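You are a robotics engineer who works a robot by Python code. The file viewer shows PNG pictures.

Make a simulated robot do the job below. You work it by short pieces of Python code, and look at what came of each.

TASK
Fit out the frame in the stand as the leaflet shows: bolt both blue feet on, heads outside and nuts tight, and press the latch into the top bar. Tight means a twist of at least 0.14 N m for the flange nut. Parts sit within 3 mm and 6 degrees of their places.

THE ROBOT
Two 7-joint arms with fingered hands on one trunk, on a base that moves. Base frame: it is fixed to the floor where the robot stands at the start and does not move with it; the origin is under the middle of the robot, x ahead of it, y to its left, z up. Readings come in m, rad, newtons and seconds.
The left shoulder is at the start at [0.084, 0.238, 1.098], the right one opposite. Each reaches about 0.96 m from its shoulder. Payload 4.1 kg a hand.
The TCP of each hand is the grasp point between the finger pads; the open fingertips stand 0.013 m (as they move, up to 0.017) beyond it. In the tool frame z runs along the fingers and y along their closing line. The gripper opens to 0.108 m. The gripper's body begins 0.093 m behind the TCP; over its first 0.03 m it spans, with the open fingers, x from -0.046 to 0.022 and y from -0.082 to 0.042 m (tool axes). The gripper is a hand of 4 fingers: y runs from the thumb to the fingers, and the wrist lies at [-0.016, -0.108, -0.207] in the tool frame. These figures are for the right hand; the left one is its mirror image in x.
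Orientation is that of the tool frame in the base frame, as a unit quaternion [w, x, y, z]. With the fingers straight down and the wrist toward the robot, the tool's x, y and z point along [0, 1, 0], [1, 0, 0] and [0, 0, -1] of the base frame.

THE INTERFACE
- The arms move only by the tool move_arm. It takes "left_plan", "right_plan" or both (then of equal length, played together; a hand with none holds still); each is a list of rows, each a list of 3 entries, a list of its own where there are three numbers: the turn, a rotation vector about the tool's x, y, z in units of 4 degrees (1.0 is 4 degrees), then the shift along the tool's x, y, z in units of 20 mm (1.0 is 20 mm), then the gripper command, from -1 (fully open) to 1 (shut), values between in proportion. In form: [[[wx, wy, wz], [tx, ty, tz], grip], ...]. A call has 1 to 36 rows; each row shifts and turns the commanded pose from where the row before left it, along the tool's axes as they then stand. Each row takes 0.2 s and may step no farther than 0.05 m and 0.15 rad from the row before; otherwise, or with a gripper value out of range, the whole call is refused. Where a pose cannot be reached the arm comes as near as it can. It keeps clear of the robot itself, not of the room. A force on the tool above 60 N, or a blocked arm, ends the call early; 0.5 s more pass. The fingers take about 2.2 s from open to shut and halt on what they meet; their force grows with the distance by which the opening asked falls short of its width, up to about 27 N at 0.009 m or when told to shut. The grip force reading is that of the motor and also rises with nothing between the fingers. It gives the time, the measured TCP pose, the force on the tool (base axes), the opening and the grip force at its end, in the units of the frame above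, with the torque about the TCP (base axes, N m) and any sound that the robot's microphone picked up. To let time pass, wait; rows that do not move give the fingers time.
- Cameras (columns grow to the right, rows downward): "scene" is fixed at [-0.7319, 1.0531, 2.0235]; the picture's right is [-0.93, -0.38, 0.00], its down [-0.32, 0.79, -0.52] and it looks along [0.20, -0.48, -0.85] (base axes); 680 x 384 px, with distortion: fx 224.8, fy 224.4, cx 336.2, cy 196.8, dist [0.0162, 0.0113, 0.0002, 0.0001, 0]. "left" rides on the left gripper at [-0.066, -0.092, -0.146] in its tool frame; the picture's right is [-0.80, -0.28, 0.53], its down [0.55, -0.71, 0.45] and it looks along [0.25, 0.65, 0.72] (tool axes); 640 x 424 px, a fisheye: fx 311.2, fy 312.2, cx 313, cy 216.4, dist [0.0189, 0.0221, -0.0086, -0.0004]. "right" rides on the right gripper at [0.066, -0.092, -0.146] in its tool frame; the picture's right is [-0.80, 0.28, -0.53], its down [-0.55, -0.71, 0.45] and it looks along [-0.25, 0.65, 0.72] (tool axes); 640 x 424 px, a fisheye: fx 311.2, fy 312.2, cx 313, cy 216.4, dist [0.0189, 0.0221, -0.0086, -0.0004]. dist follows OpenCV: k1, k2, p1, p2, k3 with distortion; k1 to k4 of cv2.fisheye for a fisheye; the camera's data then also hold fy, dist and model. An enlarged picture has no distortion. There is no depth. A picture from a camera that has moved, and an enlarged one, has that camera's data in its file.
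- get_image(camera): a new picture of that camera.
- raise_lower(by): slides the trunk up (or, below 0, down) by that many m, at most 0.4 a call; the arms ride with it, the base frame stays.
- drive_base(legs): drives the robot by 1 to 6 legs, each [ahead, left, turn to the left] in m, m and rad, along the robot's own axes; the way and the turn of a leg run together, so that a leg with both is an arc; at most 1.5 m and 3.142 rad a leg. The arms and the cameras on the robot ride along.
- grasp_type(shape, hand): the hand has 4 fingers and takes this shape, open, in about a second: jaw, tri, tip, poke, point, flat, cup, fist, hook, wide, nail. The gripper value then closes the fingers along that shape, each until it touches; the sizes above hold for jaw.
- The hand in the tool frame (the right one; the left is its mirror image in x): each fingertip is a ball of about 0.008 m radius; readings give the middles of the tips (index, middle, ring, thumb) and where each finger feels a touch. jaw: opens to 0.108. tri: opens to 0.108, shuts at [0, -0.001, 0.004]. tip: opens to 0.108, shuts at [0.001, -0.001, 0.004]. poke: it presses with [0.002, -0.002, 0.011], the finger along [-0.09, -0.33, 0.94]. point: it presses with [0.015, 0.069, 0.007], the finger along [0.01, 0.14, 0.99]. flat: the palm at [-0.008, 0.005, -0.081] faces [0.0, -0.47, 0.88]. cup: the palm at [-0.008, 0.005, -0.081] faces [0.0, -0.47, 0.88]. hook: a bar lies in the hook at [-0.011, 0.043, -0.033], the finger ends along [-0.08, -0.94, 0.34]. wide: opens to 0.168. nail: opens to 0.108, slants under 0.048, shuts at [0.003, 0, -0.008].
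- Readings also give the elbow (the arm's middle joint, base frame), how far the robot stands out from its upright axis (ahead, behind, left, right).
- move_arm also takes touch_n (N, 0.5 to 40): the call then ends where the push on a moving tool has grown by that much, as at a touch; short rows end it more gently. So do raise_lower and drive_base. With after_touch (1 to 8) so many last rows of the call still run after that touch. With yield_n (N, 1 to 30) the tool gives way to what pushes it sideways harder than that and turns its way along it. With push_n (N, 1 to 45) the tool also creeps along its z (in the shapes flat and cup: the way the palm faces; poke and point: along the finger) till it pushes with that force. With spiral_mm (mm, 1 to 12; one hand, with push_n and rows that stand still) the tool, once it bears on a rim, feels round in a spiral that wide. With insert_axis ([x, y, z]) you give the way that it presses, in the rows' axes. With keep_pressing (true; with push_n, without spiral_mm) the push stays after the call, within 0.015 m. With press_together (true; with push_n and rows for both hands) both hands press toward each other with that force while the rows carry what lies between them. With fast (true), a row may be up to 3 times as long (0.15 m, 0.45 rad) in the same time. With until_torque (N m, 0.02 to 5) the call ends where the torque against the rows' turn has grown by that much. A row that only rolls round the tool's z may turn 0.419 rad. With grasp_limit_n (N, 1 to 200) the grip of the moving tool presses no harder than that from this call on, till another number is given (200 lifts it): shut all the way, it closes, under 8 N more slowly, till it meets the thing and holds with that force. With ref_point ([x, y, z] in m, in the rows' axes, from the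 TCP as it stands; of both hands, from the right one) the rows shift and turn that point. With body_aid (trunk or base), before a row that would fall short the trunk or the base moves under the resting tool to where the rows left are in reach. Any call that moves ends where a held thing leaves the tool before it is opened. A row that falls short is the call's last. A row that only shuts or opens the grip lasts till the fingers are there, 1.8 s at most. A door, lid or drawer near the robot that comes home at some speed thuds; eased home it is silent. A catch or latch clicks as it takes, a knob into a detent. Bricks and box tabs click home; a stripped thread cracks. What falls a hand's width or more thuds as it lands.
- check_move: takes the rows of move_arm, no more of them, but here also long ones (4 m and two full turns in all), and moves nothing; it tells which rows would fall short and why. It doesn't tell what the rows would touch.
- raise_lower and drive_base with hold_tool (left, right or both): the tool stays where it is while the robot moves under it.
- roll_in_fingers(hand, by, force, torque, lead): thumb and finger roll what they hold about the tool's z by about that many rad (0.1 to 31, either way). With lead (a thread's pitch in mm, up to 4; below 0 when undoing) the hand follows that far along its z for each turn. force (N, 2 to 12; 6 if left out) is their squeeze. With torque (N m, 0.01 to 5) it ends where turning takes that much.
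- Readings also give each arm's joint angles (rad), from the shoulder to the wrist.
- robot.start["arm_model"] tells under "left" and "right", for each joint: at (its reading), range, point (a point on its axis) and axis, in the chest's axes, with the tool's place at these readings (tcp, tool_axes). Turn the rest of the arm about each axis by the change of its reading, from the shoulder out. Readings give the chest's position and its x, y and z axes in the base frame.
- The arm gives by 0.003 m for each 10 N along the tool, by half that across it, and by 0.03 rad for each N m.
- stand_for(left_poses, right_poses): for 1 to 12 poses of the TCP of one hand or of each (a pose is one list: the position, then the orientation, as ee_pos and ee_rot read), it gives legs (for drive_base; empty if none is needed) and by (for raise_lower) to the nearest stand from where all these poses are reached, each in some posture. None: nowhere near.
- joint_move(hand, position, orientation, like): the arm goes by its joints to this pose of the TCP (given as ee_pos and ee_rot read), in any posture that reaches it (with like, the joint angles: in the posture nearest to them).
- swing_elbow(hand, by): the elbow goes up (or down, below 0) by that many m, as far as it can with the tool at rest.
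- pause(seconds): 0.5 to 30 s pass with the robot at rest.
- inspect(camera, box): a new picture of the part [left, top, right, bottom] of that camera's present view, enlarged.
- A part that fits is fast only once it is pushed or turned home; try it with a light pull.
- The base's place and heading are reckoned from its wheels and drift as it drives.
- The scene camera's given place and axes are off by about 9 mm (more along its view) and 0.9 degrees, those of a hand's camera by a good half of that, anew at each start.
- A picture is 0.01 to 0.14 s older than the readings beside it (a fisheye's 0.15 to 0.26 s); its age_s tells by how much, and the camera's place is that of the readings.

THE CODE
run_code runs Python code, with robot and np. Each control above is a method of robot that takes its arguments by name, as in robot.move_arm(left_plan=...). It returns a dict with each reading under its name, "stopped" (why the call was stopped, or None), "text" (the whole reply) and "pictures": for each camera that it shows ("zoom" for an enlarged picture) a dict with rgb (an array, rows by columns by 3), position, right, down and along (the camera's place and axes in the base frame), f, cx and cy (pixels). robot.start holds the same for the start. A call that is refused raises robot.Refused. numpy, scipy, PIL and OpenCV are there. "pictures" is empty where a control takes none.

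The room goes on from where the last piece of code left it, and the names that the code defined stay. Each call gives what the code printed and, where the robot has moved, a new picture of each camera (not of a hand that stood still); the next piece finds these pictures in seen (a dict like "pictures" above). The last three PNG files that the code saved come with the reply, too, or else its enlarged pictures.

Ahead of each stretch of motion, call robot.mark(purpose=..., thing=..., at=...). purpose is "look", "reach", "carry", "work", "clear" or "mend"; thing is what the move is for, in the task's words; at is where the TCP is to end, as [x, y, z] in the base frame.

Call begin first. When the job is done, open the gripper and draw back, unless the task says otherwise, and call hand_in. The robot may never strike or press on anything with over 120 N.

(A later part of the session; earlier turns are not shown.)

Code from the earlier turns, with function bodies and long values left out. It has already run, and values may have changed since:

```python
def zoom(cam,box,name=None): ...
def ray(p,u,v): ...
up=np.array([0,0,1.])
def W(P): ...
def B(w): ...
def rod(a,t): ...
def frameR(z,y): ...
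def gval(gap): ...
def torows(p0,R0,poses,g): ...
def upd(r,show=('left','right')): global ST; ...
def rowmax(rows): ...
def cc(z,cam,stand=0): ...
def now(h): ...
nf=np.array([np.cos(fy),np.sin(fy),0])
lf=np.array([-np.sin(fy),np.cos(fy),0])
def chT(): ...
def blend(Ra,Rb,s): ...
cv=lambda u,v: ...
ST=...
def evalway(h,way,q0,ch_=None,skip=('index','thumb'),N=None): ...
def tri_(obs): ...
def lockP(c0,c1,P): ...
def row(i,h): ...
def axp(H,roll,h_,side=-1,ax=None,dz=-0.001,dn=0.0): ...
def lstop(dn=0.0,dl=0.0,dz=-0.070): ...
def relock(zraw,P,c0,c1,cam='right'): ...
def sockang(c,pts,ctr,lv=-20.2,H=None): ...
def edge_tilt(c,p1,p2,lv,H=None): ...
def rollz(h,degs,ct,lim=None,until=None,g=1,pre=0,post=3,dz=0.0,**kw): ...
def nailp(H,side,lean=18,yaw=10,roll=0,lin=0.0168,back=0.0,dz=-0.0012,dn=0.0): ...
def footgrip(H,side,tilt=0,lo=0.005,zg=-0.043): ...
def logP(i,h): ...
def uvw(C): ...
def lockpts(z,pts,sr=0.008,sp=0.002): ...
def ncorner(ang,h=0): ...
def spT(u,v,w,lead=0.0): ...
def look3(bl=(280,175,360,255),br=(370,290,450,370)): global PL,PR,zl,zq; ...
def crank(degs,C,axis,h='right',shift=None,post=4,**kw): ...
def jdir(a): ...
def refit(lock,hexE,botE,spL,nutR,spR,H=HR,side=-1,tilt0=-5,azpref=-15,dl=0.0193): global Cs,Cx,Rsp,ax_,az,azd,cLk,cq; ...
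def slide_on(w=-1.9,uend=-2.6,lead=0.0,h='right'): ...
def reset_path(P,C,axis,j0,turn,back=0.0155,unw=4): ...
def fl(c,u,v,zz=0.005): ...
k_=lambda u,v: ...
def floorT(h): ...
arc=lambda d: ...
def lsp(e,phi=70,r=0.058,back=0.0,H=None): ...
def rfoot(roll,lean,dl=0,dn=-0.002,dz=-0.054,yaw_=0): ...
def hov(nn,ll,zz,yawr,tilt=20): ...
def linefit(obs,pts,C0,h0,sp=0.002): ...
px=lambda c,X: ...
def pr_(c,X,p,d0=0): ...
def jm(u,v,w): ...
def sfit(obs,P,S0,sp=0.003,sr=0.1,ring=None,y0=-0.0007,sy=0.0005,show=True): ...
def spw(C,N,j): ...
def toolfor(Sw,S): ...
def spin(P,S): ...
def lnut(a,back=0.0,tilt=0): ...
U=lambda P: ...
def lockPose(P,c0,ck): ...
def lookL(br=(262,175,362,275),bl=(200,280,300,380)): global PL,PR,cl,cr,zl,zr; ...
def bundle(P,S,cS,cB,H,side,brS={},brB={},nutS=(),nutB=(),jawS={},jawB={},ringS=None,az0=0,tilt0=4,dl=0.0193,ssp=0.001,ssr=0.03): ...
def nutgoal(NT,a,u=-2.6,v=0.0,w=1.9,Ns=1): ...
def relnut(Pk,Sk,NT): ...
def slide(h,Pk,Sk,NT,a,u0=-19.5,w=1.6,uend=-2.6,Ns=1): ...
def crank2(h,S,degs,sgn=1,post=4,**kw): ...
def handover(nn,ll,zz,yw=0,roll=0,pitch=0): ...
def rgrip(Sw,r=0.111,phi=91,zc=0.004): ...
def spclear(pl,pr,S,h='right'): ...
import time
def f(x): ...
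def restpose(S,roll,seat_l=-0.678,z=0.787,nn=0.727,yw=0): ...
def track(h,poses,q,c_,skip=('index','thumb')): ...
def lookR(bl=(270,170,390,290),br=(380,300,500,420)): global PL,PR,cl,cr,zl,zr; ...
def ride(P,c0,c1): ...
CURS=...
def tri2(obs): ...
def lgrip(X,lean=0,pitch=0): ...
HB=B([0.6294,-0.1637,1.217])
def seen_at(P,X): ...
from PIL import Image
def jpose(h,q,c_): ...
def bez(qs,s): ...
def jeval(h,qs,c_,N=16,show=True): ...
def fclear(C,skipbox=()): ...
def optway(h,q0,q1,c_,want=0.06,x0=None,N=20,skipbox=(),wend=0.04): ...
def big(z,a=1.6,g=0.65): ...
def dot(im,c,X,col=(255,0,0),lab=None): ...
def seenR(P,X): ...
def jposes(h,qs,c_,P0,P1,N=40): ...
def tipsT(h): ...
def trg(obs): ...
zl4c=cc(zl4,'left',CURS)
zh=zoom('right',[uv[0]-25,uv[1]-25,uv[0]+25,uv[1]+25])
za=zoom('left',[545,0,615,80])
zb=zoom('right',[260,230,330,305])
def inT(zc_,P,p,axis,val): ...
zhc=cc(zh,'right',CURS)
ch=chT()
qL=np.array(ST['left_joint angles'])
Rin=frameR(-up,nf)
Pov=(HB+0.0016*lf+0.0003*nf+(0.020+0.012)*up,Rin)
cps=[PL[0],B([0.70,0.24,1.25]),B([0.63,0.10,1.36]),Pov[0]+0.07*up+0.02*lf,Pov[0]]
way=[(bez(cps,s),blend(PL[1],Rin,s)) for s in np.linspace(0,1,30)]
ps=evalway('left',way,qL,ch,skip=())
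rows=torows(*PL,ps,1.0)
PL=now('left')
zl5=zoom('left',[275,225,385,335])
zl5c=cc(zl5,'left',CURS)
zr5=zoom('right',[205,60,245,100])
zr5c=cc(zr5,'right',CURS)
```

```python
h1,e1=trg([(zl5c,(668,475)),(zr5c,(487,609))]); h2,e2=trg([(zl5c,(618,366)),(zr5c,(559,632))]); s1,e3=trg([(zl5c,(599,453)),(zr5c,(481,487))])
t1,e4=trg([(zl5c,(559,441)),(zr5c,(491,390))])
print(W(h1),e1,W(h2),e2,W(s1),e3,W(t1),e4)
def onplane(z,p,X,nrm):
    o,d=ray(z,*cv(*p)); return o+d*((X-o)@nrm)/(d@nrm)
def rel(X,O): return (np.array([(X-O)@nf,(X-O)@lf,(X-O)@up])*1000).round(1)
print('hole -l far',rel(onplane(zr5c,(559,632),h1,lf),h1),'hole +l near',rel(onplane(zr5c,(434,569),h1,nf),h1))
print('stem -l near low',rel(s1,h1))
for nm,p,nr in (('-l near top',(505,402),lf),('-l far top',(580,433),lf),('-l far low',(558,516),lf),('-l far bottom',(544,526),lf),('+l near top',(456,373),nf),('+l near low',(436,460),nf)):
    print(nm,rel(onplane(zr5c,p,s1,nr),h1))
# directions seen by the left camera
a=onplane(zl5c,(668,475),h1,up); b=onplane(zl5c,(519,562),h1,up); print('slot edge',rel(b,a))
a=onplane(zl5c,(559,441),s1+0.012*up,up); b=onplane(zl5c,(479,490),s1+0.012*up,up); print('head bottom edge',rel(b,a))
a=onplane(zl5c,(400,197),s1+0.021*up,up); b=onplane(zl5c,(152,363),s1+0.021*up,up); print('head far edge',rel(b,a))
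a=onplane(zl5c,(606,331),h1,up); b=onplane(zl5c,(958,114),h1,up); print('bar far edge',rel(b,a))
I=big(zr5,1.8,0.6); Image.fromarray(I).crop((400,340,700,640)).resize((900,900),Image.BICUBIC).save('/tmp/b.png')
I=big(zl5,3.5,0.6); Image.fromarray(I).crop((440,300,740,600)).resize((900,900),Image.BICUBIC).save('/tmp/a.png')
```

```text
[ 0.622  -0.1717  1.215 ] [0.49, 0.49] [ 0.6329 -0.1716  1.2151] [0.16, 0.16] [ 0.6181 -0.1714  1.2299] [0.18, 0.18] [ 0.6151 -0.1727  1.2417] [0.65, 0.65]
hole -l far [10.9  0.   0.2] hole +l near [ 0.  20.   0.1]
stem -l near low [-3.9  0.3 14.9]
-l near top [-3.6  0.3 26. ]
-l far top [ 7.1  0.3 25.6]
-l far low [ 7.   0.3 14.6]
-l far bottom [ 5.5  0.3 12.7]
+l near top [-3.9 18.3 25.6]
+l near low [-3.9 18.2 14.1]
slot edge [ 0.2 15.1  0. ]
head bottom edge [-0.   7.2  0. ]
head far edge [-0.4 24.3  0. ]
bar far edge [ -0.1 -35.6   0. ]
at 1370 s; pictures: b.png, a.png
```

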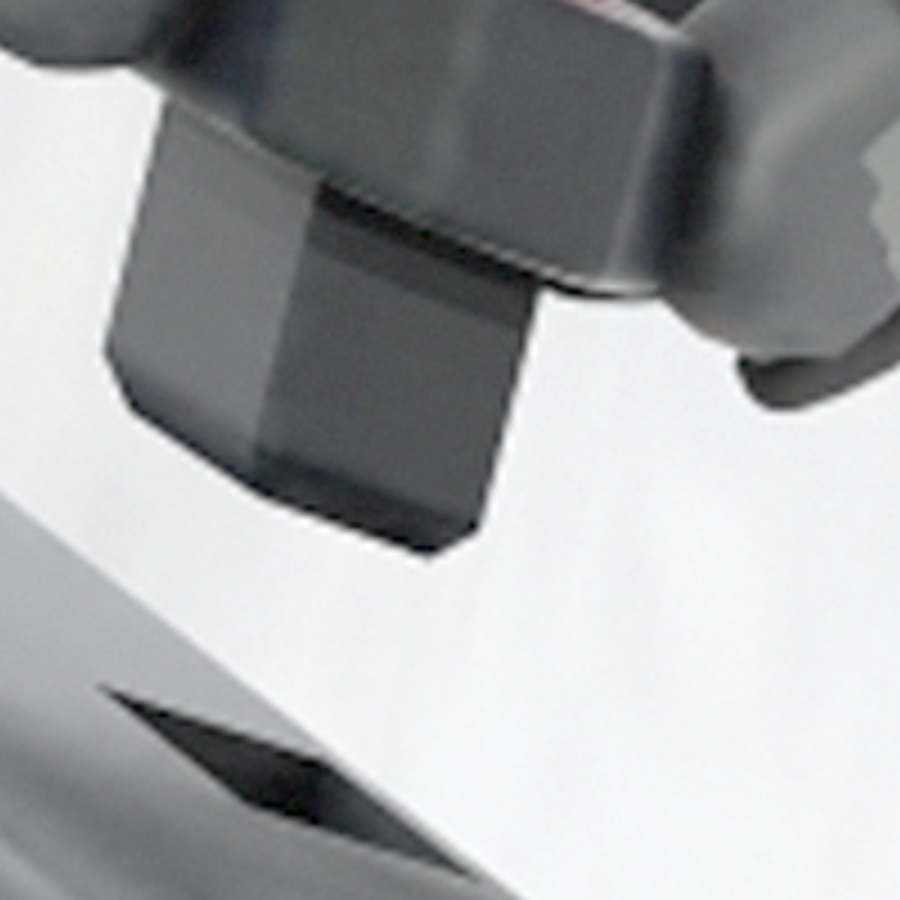

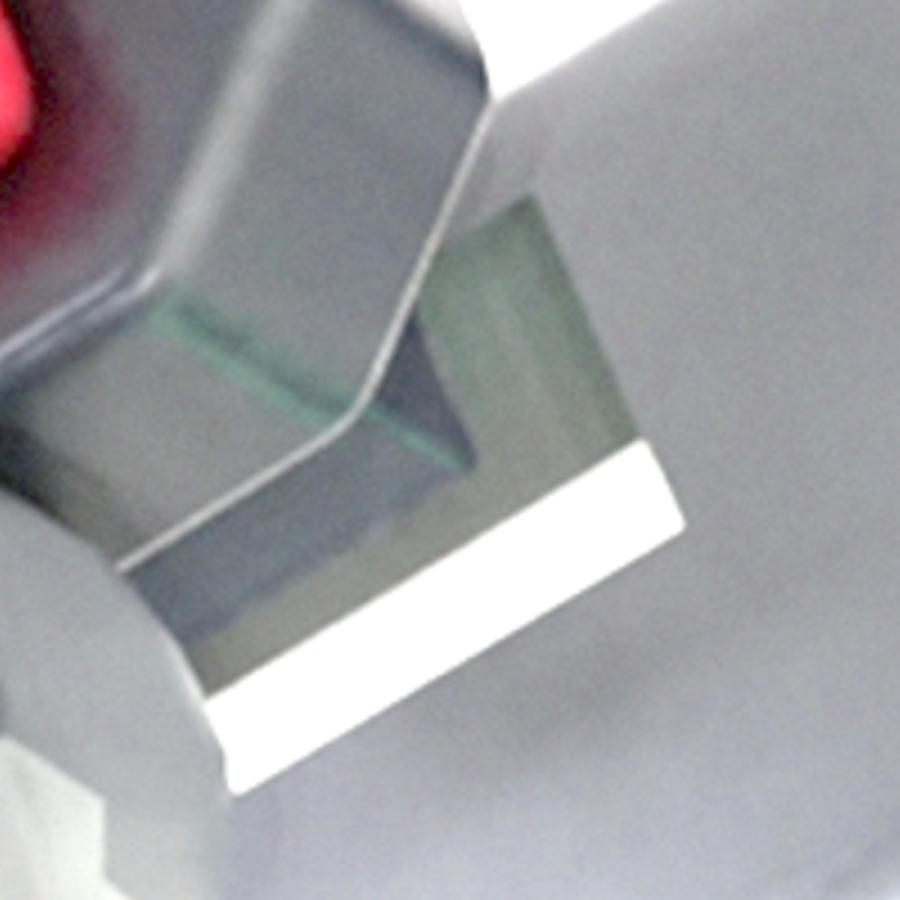

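```python
Xs=s1+0.0054*nf+0.0097*lf-0.002*up   # stem's tip
Rc=rod(up,np.radians(-0.8))@rod(lf,np.radians(-0.7))
Pm=(Xs+0.0039*nf-0.0108*up+Rc@(PL[0]-Xs),Rc@PL[1])
pl=[(PL[0]+(Pm[0]-PL[0])*s+0.0008*nf*(s<1),blend(PL[1],Pm[1],min(1,s*1.5))) for s in (0.55,1.0)]
r=upd(robot.move_arm(left_plan=torows(*PL,pl,1.0),touch_n=4),show=('left',))
time.sleep(0.3)
PL=now('left'); print(W(PL[0]),W(Pm[0]),W(PL[1][:,2]),W(PL[1][:,1]))
zl6=zoom('left',[275,225,385,335]); zl6c=cc(zl6,'left',CURS); Image.fromarray(big(zl6,3.0,0.6)).save('/tmp/a.png')
zr6=zoom('right',[205,60,245,100]); zr6c=cc(zr6,'right',CURS); I=big(zr6,1.8,0.6); Image.fromarray(I).crop((370,400,670,700)).resize((900,900),Image.BICUBIC).save('/tmp/b.png')
```

```text
t 1371.4 stopped: None
left W [ 0.6089 -0.1367  1.2417] F(W) [ 0.1919 -0.4617 -1.1   ] T(W) [ 0.0485 -0.0123  0.01  ] gap 0.0165 gf 10.2 elbowW [0.4234 0.2089 1.3857] q [1.484, 1.063, -1.101, 2.33, 1.136, -1.63, 1.587]
  > left_touch: [[-0.0091, 0.0099, 0.0039], [0.0087, 0.0098, 0.0047], -, [-0.0001, -0.0105, 0.0031]]
  > left joints allow a turn about the tool's z of: [4.363, -1.571]
[ 0.628  -0.1605  1.2407] [ 0.6285 -0.16    1.2404] [ 0.0181  0.0013 -0.9998] [ 0.9995 -0.0245  0.0181]
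at 1371 s; pictures: scene, left, a.png, b.png
```

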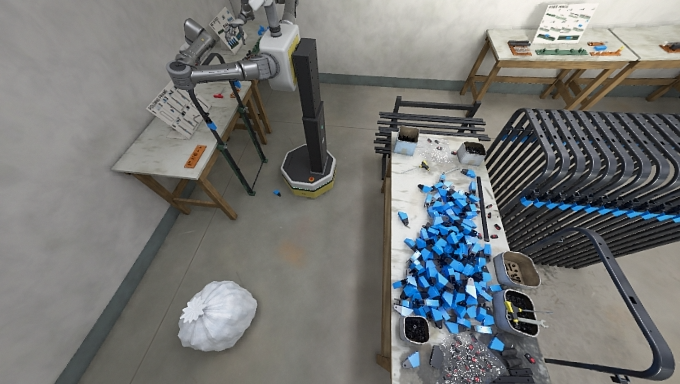

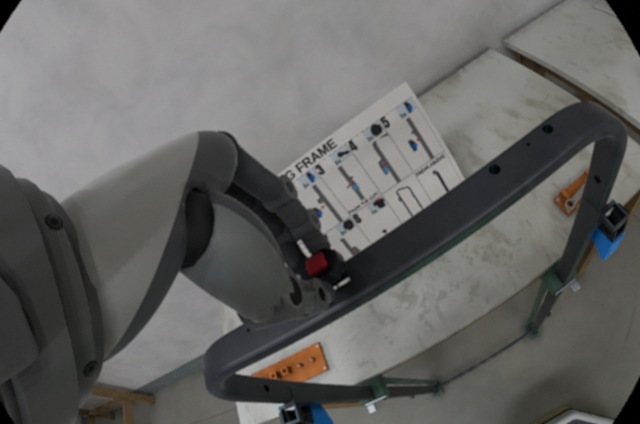

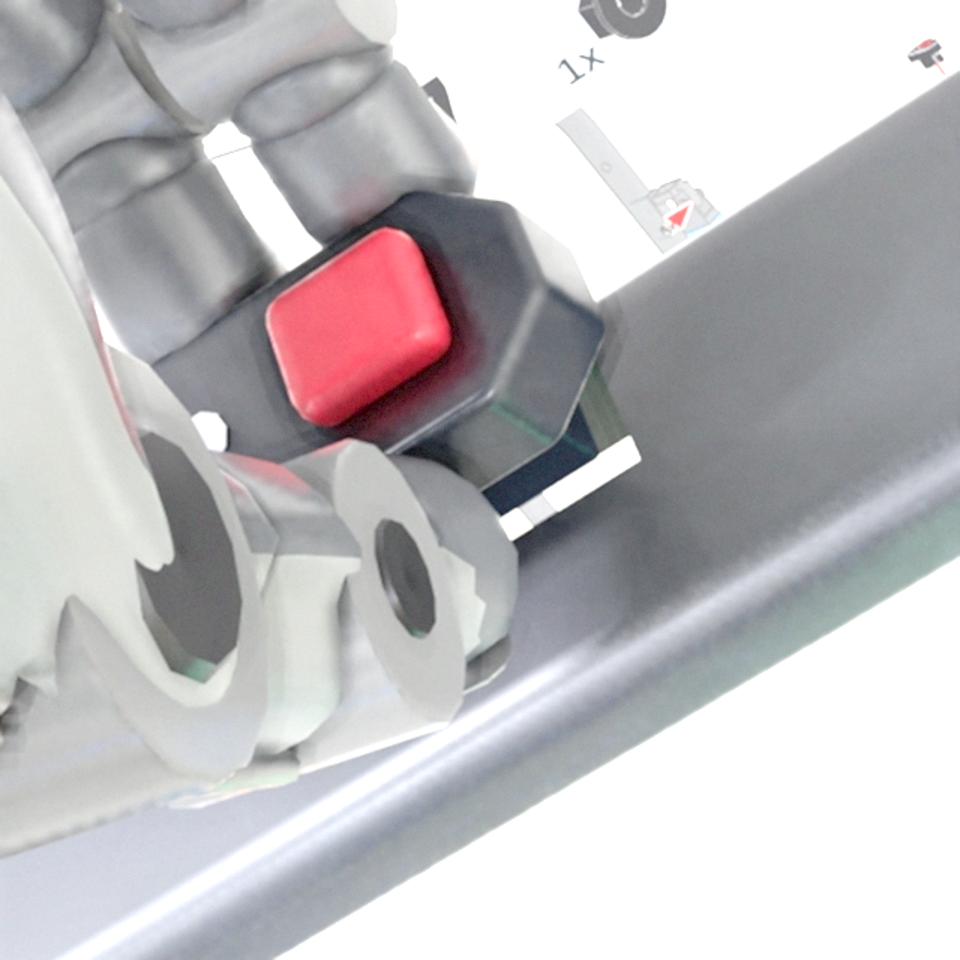

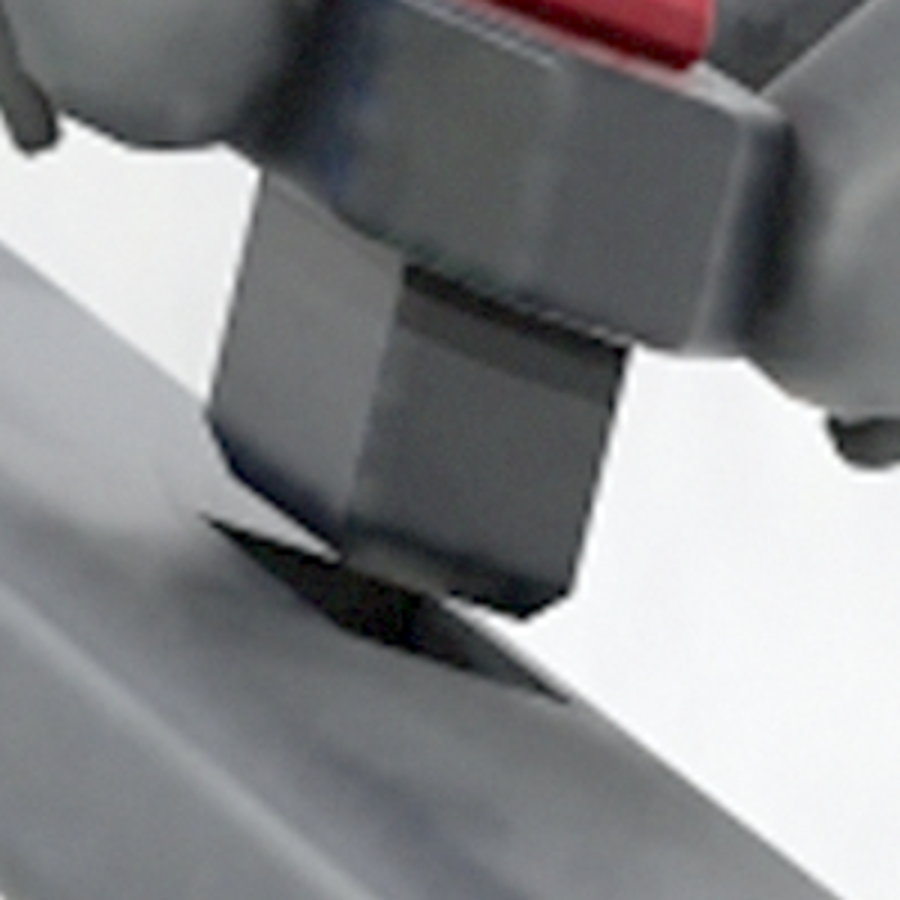

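```python
cb=lambda u,v:(370+(u+0.5)/3-0.5,400+(v+0.5)/3-0.5)
h1,e1=trg([(zl6c,(642,459)),(zr6c,cb(350,630))]); s1,e3=trg([(zl6c,(599,453)),(zr6c,cb(345,517))])
print(W(h1),e1,e3,rel(s1,h1))
print('hole -l far',rel(onplane(zr6c,cb(572,702),h1,lf),h1),'hole +l near',rel(onplane(zr6c,cb(197,512),h1,nf),h1))
for nm,p,nr in (('-l near top',(405,262),lf),('-l far top',(632,345),lf),('-l far low',(570,590),lf),('-l far bottom',(525,620),lf),('+l near top',(262,172),nf),('+l near low',(207,420),nf)):
    print(nm,rel(onplane(zr6c,cb(*p),s1,nr),h1))
```

```text
[ 0.6218 -0.174   1.2154] [0.15, 0.15] [0.46, 0.46] [-0.4  1.7  4.5]
hole -l far [10.6 -0.  -0.1] hole +l near [ 0.  20.9 -0.3]
-l near top [-1.   1.7 15.5]
-l far top [ 9.9  1.7 15.3]
-l far low [9.9 1.7 4.3]
-l far bottom [8.2 1.7 2.5]
+l near top [-0.4 21.6 14.8]
+l near low [-0.4 21.1  3.7]
at 1371 s; pictures: none, as the robot has not moved
```

```python
PL=now('left')
d=0.0005*nf-0.0008*lf
pl=[(PL[0]+d-z_*up,PL[1]) for z_ in (0.002,0.005,0.008,0.011,0.014,0.017)]
robot.mark(purpose='work',thing='latch',at=pl[-1][0].tolist())
z_start=ST['left_ee_pos'][2]
r=upd(robot.move_arm(left_plan=torows(*PL,pl,1.0),touch_n=7),show=('left',))
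time.sleep(0.3)
print('down',z_start-ST['left_ee_pos'][2])
def lookL():
    global zl7,zl7c,zr7,zr7c
    zl7=zoom('left',[275,225,385,335]); zl7c=cc(zl7,'left',CURS); Image.fromarray(big(zl7,3.0,0.6)).save('/tmp/a.png')
    zr7=zoom('right',[205,60,245,100]); zr7c=cc(zr7,'right',CURS); I=big(zr7,1.8,0.6); Image.fromarray(I).crop((280,380,730,830)).resize((900,900),Image.BICUBIC).save('/tmp/b.png')
lookL()
```

```text
t 1373.3 stopped: stopped in row 6 (left hand): the force on the tool changed by as much as was asked; the commanded pose now lies on the row's line, as far along as the tool got
left W [ 0.6109 -0.138   1.2275] F(W) [-0.2432 -0.1444  2.2   ] T(W) [-0.0289  0.0486  0.04  ] gap 0.017 gf 10.9 elbowW [0.4262 0.2121 1.3758] q [1.459, 1.054, -1.115, 2.334, 1.101, -1.623, 1.593]
  > left_touch: [[-0.0088, 0.0103, 0.0038], [0.0087, 0.0101, 0.0038], -, [0.0001, -0.0122, 0.0053]]
  > left joints allow a turn about the tool's z of: [4.363, -2.269]
  > stopped in row 6 (left hand): the force on the tool changed by as much as was asked; the commanded pose now lies on the row's line, as far along as the tool got
down 0.01419999999999999
at 1374 s; pictures: scene, left, a.png, b.png
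```

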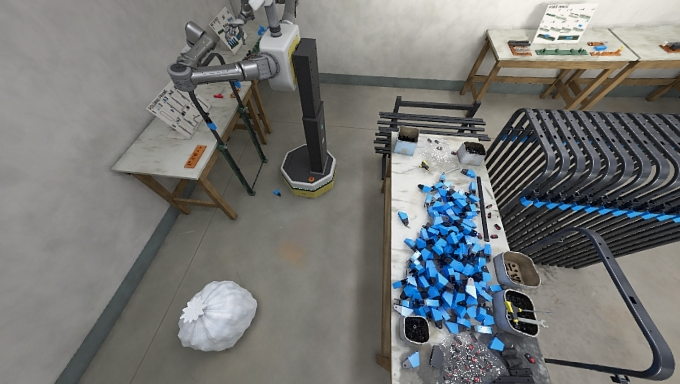

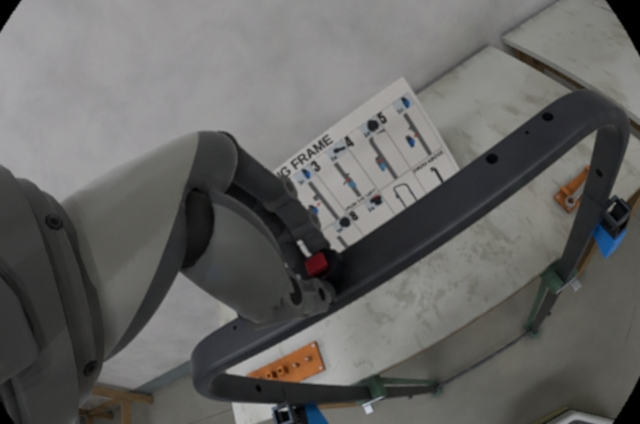

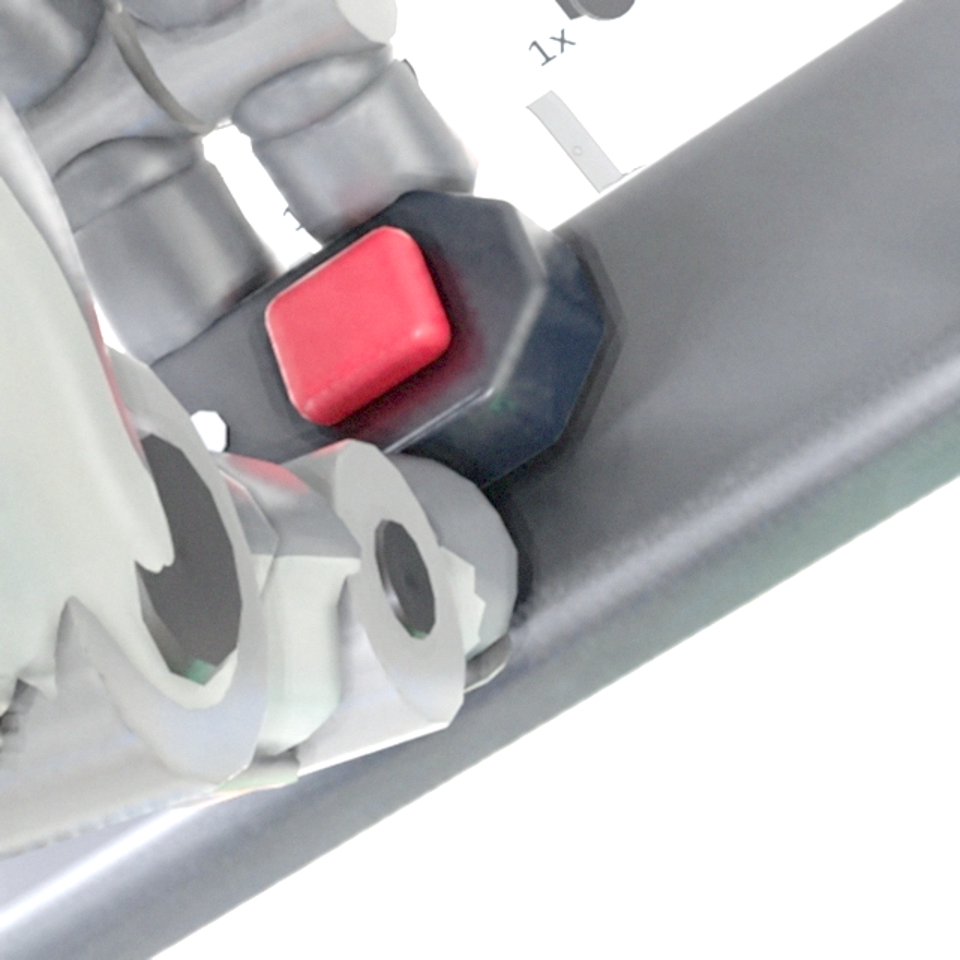

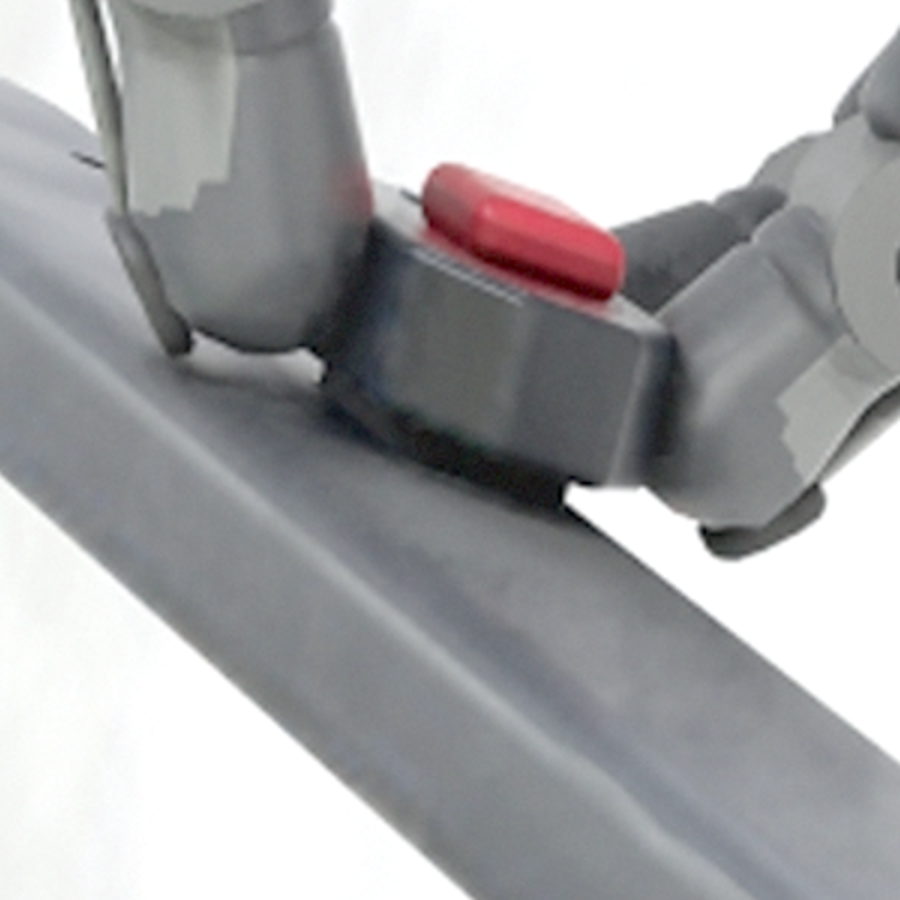

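```python
PL=now('left')
Pu=(PL[0]+0.0125*up,PL[1])
rows=[[[0,0,0],[0,0,0],gval(0.024)]]+torows(*PL,[(PL[0]+0.007*up,PL[1]),Pu],gval(0.024))+[[[0,0,0],[0,0,0],gval(0.0145)]]
robot.mark(purpose='work',thing='latch',at=(PL[0]+0.008*up).tolist())
r=upd(robot.move_arm(left_plan=rows,grasp_limit_n=200),show=('left',))
time.sleep(0.3)
print(ST['left_fingertips']); lookL()
```

```text
t 1380.4 stopped: None
left W [ 0.6095 -0.1378  1.2395] F(W) [-0.0969  0.0247  0.3   ] T(W) [ 0.0072 -0.0122  0.01  ] gap 0.0146 gf 0.1 elbowW [0.4254 0.2085 1.3814] q [1.477, 1.059, -1.1, 2.327, 1.133, -1.634, 1.585]
  > left joints allow a turn about the tool's z of: [4.363, -1.571]
[[-0.0092, 0.0126, 0.0042], [0.0096, 0.013, 0.0024], [0.0271, -0.0081, -0.0607], [-0.001, -0.0107, 0.0019]]
at 1380 s; pictures: scene, left, a.png, b.png
```

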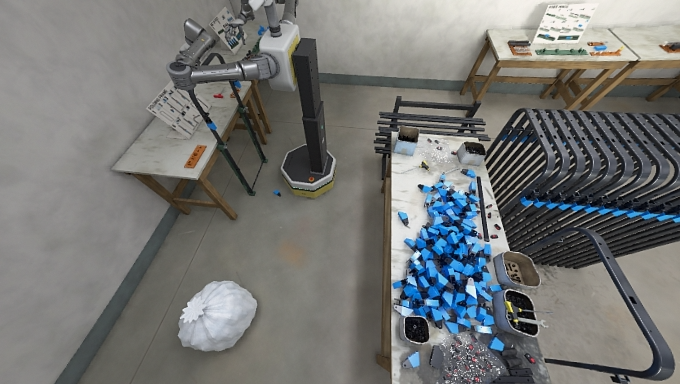

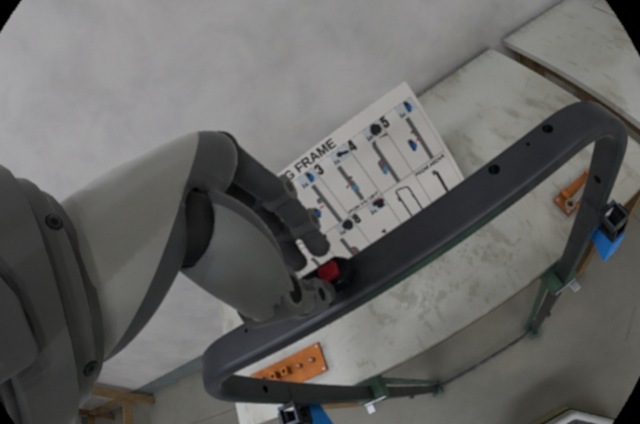

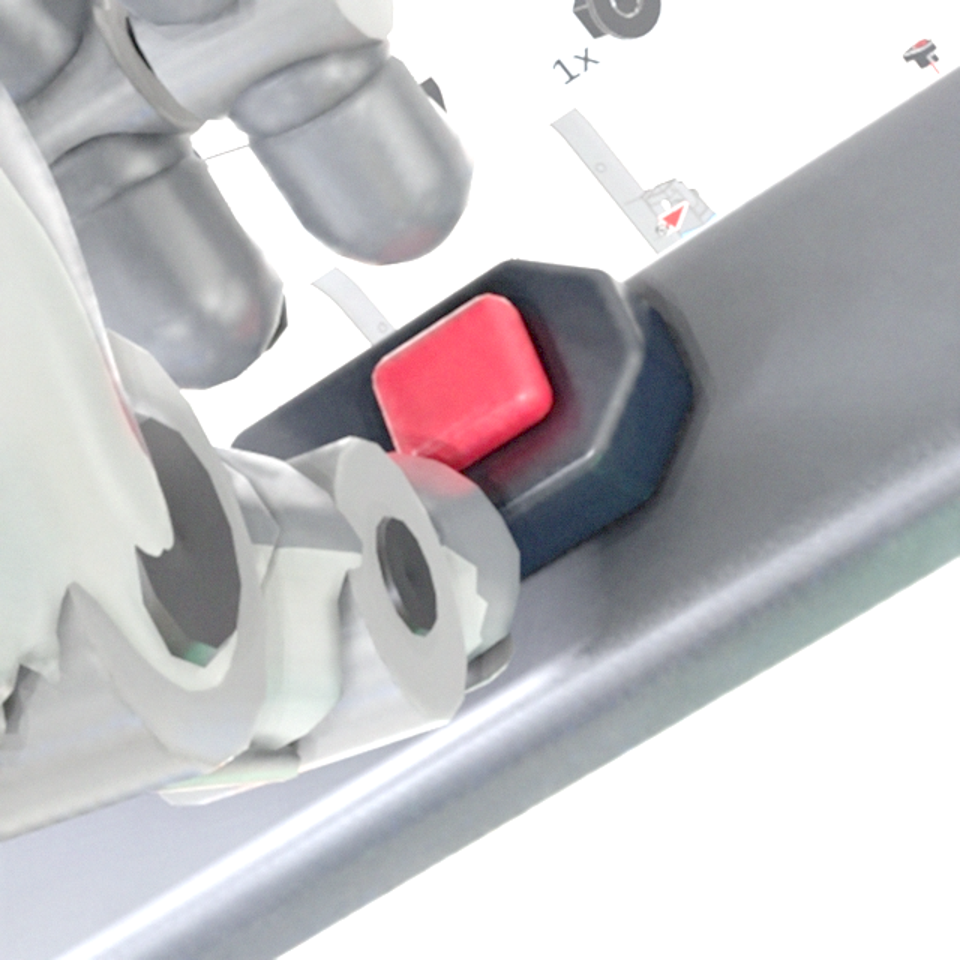

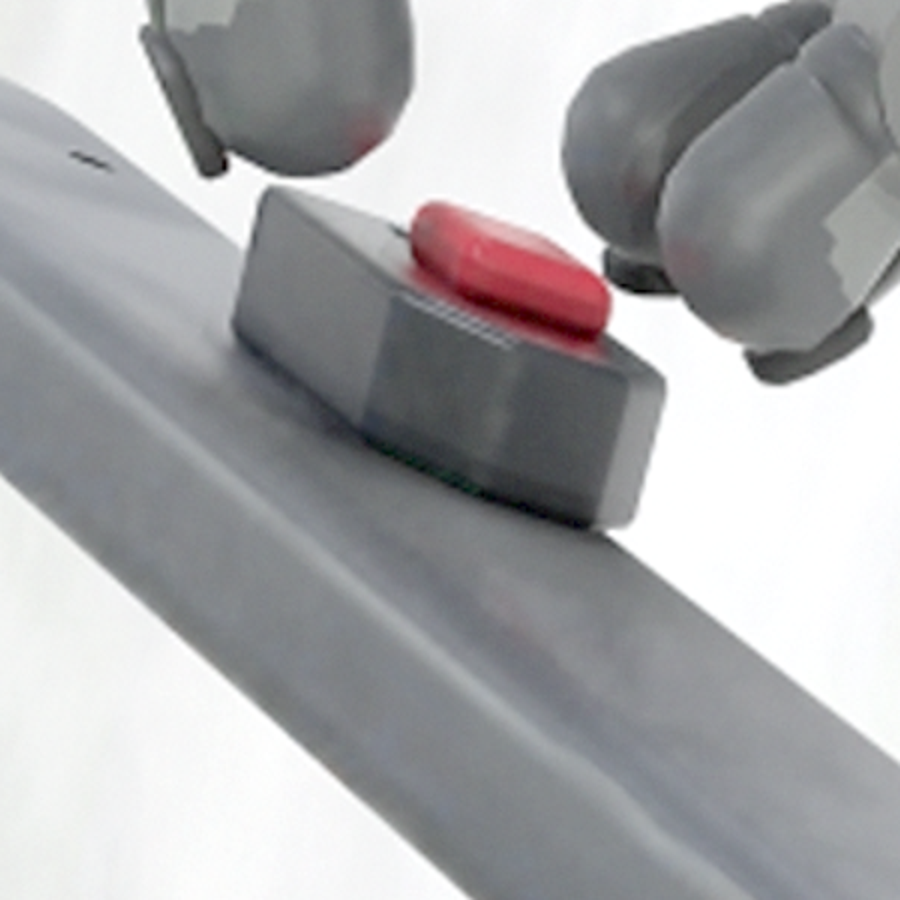

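```python
g=gval(0.0145); z_start=ST['left_ee_pos'][2]
rows=[[[0,0,0],[0,0,0.17],g]]+[[[0,0,0],[0,0,0],g]]*8
r=upd(robot.move_arm(left_plan=rows,push_n=20),show=('left',))
print(r['text'])
time.sleep(0.3)
print('down',z_start-ST['left_ee_pos'][2]); lookL()
```

```text
t 1382.7 stopped: None
left W [ 0.6097 -0.138   1.2273] F(W) [-0.6707  1.8221 18.6   ] T(W) [0.0602 0.4387 0.01  ] gap 0.0175 gf 7.9 elbowW [0.4297 0.2107 1.374 ] q [1.452, 1.051, -1.112, 2.325, 1.103, -1.623, 1.587]
  > left_touch: [[-0.0097, 0.01, 0.0044], [0.0092, 0.0094, 0.0044], -, [0.0019, -0.0214, 0.012]]
  > left joints allow a turn about the tool's z of: [4.363, -2.269]
  > heard: snap
t: 1382.7
left_ee_pos: [0.6249, 0.0169, 1.2273]
left_ee_rot: [0.005, 0.612, 0.791, 0.007]
left_force: [-1.1, 1.6, 18.6]
left_mean force: [-0.5, 0.93, 16.12]
left_torque: [-0.05, 0.44, 0.01]
left_finger_gap: 0.0175
left_grip_force: 7.9
left_shape: tri
left_fingertips: [[-0.0099, 0.0158, 0.0043], [0.0098, 0.0156, 0.004], [0.0272, -0.0062, -0.0694], [0.0008, -0.018, 0.0031]]
left_touch: [[-0.0097, 0.01, 0.0044], [0.0092, 0.0094, 0.0044], -, [0.0019, -0.0214, 0.012]]
left_joint angles: [1.452, 1.051, -1.112, 2.325, 1.103, -1.623, 1.587]
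left_elbow: [0.3643, 0.3103, 1.374]
right_ee_pos: [0.6567, -0.4205, 1.1897]
right_ee_rot: [-0.08, 0.201, 0.945, 0.247]
right_force: [-0.5, 0.3, 0.3]
right_mean force: [0.09, -0.03, 0.09]
right_torque: [0.03, -0.01, 0.0]
right_finger_gap: 0.1047
right_grip_force: 0.0
right_shape: tri
right_fingertips: [[0.0096, 0.0608, 0.0041], [-0.009, 0.0613, 0.004], [-0.0272, -0.0064, -0.0602], [-0.0062, -0.0608, 0.0022]]
right_joint angles: [0.529, 1.737, -0.469, 2.084, 2.616, -0.642, -0.721]
right_elbow: [0.3547, -0.7984, 1.3805]
left joints allow a turn about the tool's z of: [4.363, -2.269]
trunk travel left (down, up): [-0.813, 0.127]
robot x, y, heading: [0.0845, -0.235, 0.221]
stands out: [0.639, 0.289, 0.536, 0.69]
chest position: [0.0872, -0.2352, 1.3067]
chest axes: [[0.9752, 0.2214, -0.0015], [-0.2214, 0.9752, 0.001], [0.0017, -0.0006, 1.0]]
heard: snap
down 0.012199999999999989
at 1384 s; pictures: scene, left, a.png, b.png
```

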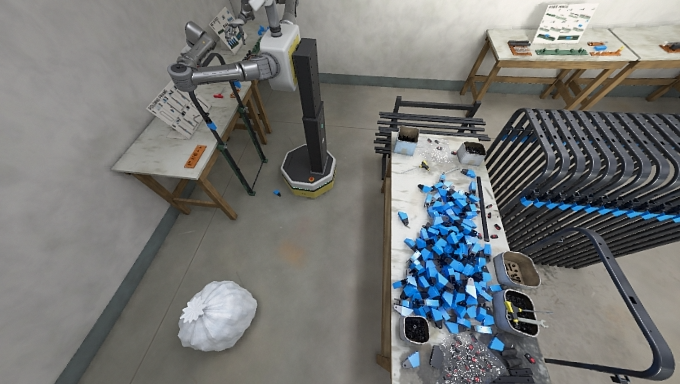

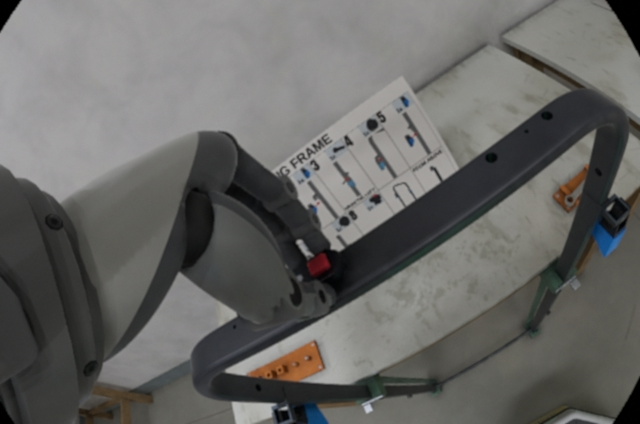

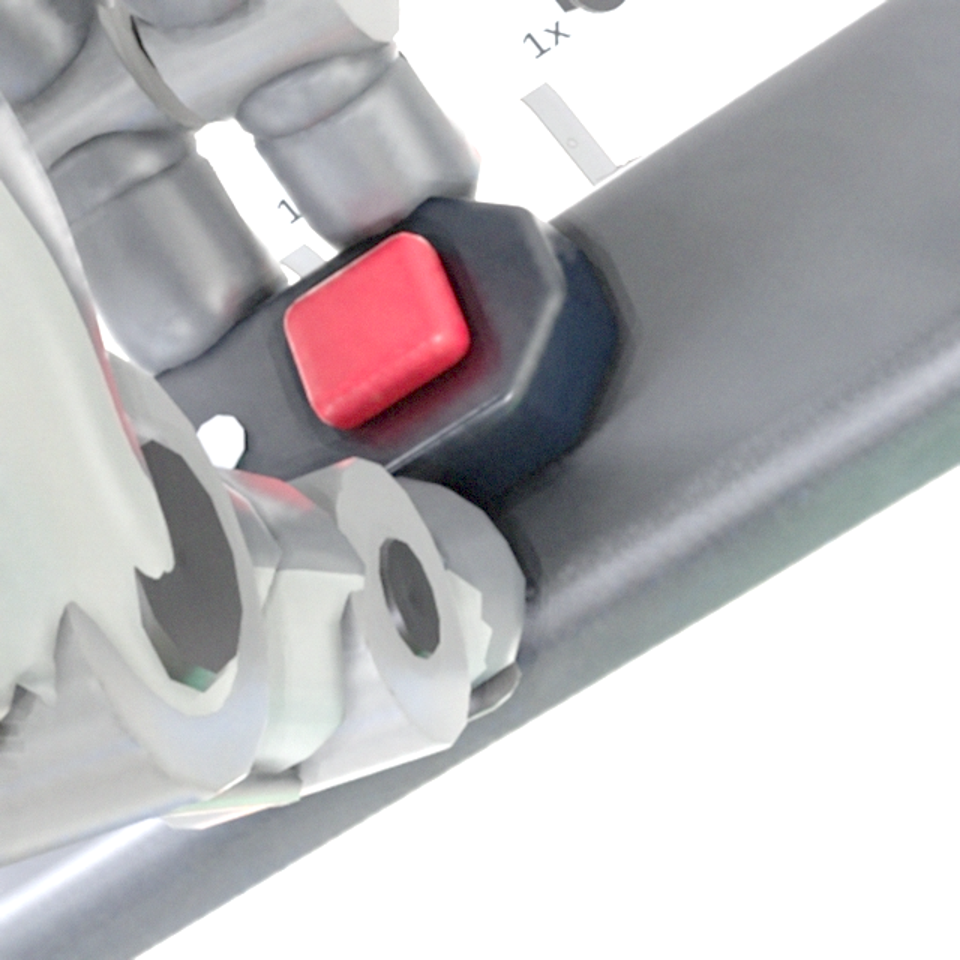

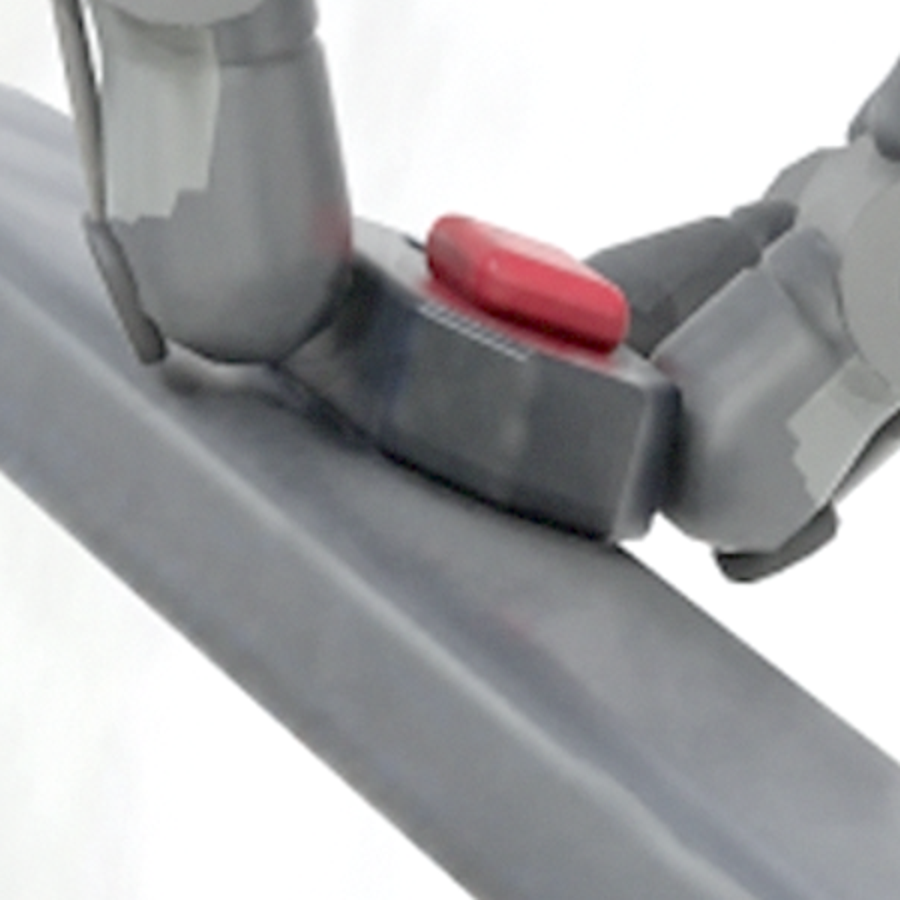

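```python
z_start=ST['left_ee_pos'][2]
rows=[[[0,0,0],[0,0,-0.2],1.0],[[0,0,0],[0,0,-0.1],1.0],[[0,0,0],[0,0,-0.08],1.0],[[0,0,0],[0,0,0],1.0],[[0,0,0],[0,0,0],1.0]]
robot.mark(purpose='work',thing='latch',at=(now('left')[0]+0.002*up).tolist())
r=upd(robot.move_arm(left_plan=rows,grasp_limit_n=14),show=('left',))
print([l_ for l_ in r['text'].split('\n') if 'left_mean' in l_])
time.sleep(0.3)
print('up',ST['left_ee_pos'][2]-z_start); lookL()
```

```text
t 1388.6 stopped: None
left W [ 0.6101 -0.1379  1.2276] F(W) [-0.6821 -0.6517  3.7   ] T(W) [-0.0165  0.0971 -0.04  ] gap 0.0141 gf 14.2 elbowW [0.4284 0.2123 1.3755] q [1.452, 1.054, -1.108, 2.332, 1.103, -1.627, 1.59]
  > left_touch: [[-0.009, 0.0104, 0.005], [0.0097, 0.009, 0.0033], -, [-0.0014, -0.0131, 0.0058]]
  > left joints allow a turn about the tool's z of: [4.363, -2.269]
['left_mean force: [-0.12, -0.36, 4.13]']
up 0.00029999999999996696
at 1390 s; pictures: scene, a.png, b.png
```

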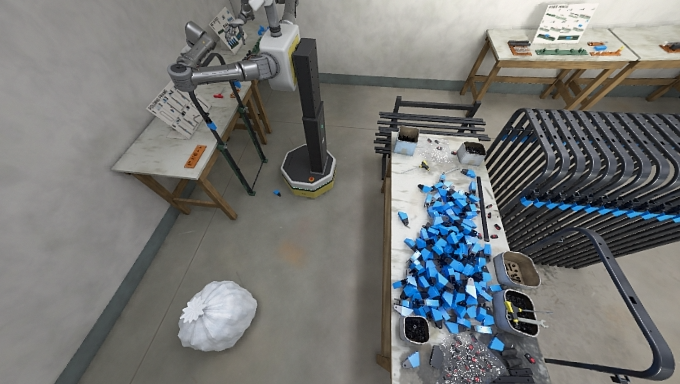

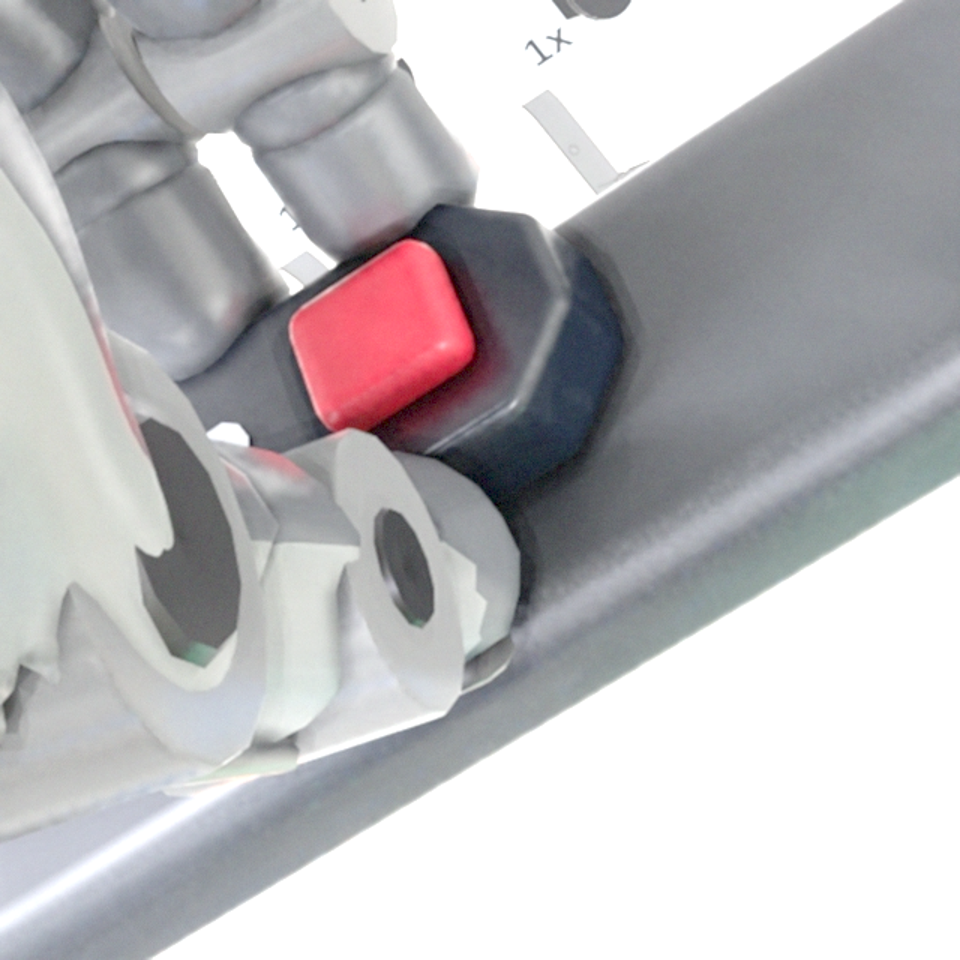

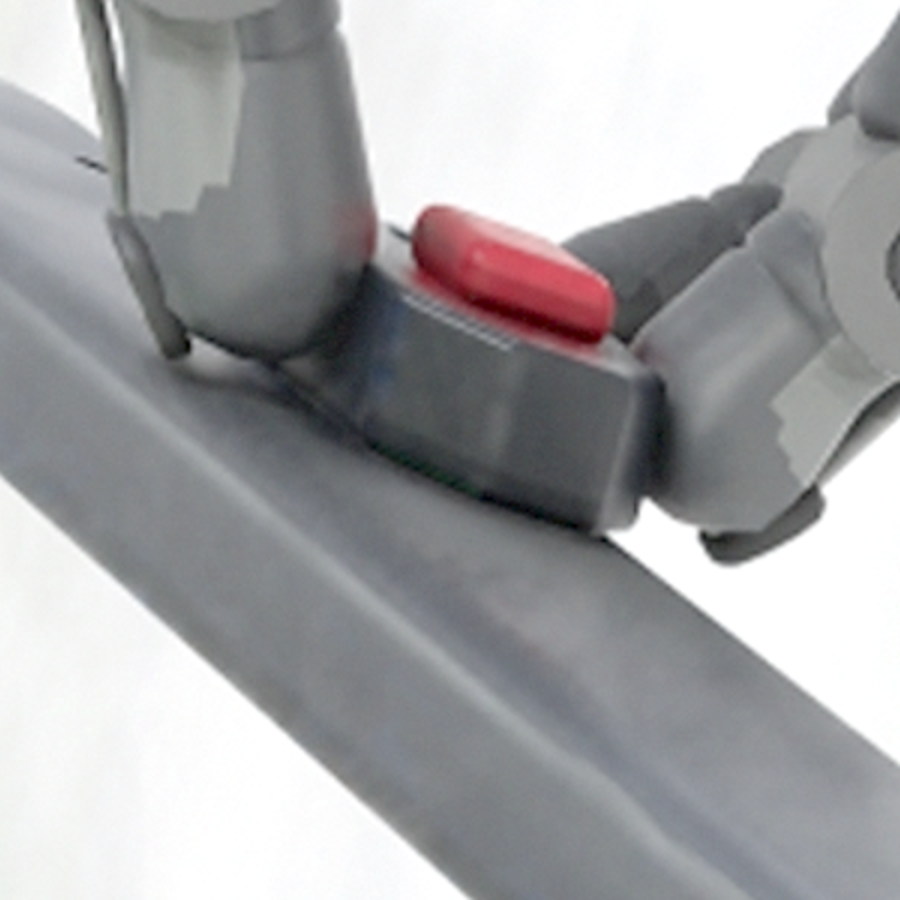

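```python
z_start=ST['left_ee_pos'][2]
rows=[[[0,0,0],[0,0,-0.11],1.0],[[0,0,0],[0,0,-0.1],1.0],[[0,0,0],[0,0,0],1.0],[[0,0,0],[0,0,0],1.0]]
r=upd(robot.move_arm(left_plan=rows),show=('left',))
print([l_ for l_ in r['text'].split('\n') if 'left_mean' in l_])
time.sleep(0.3)
print('up',ST['left_ee_pos'][2]-z_start); lookL()
```

```text
t 1394.1 stopped: None
left W [ 0.6105 -0.1376  1.2279] F(W) [-0.2565 -3.0305 -6.3   ] T(W) [0.0268 0.0241 0.05  ] gap 0.0141 gf 14.3 elbowW [0.4284 0.2123 1.3755] q [1.454, 1.054, -1.107, 2.334, 1.105, -1.63, 1.592]
  > left_touch: [[-0.0096, 0.0103, 0.0039], [0.0098, 0.0098, 0.0033], -, [0.0001, -0.0103, 0.0035]]
  > left joints allow a turn about the tool's z of: [4.363, -2.269]
['left_mean force: [0.46, -1.9, -5.07]']
up 0.00029999999999996696
at 1395 s; pictures: scene, a.png, b.png
```

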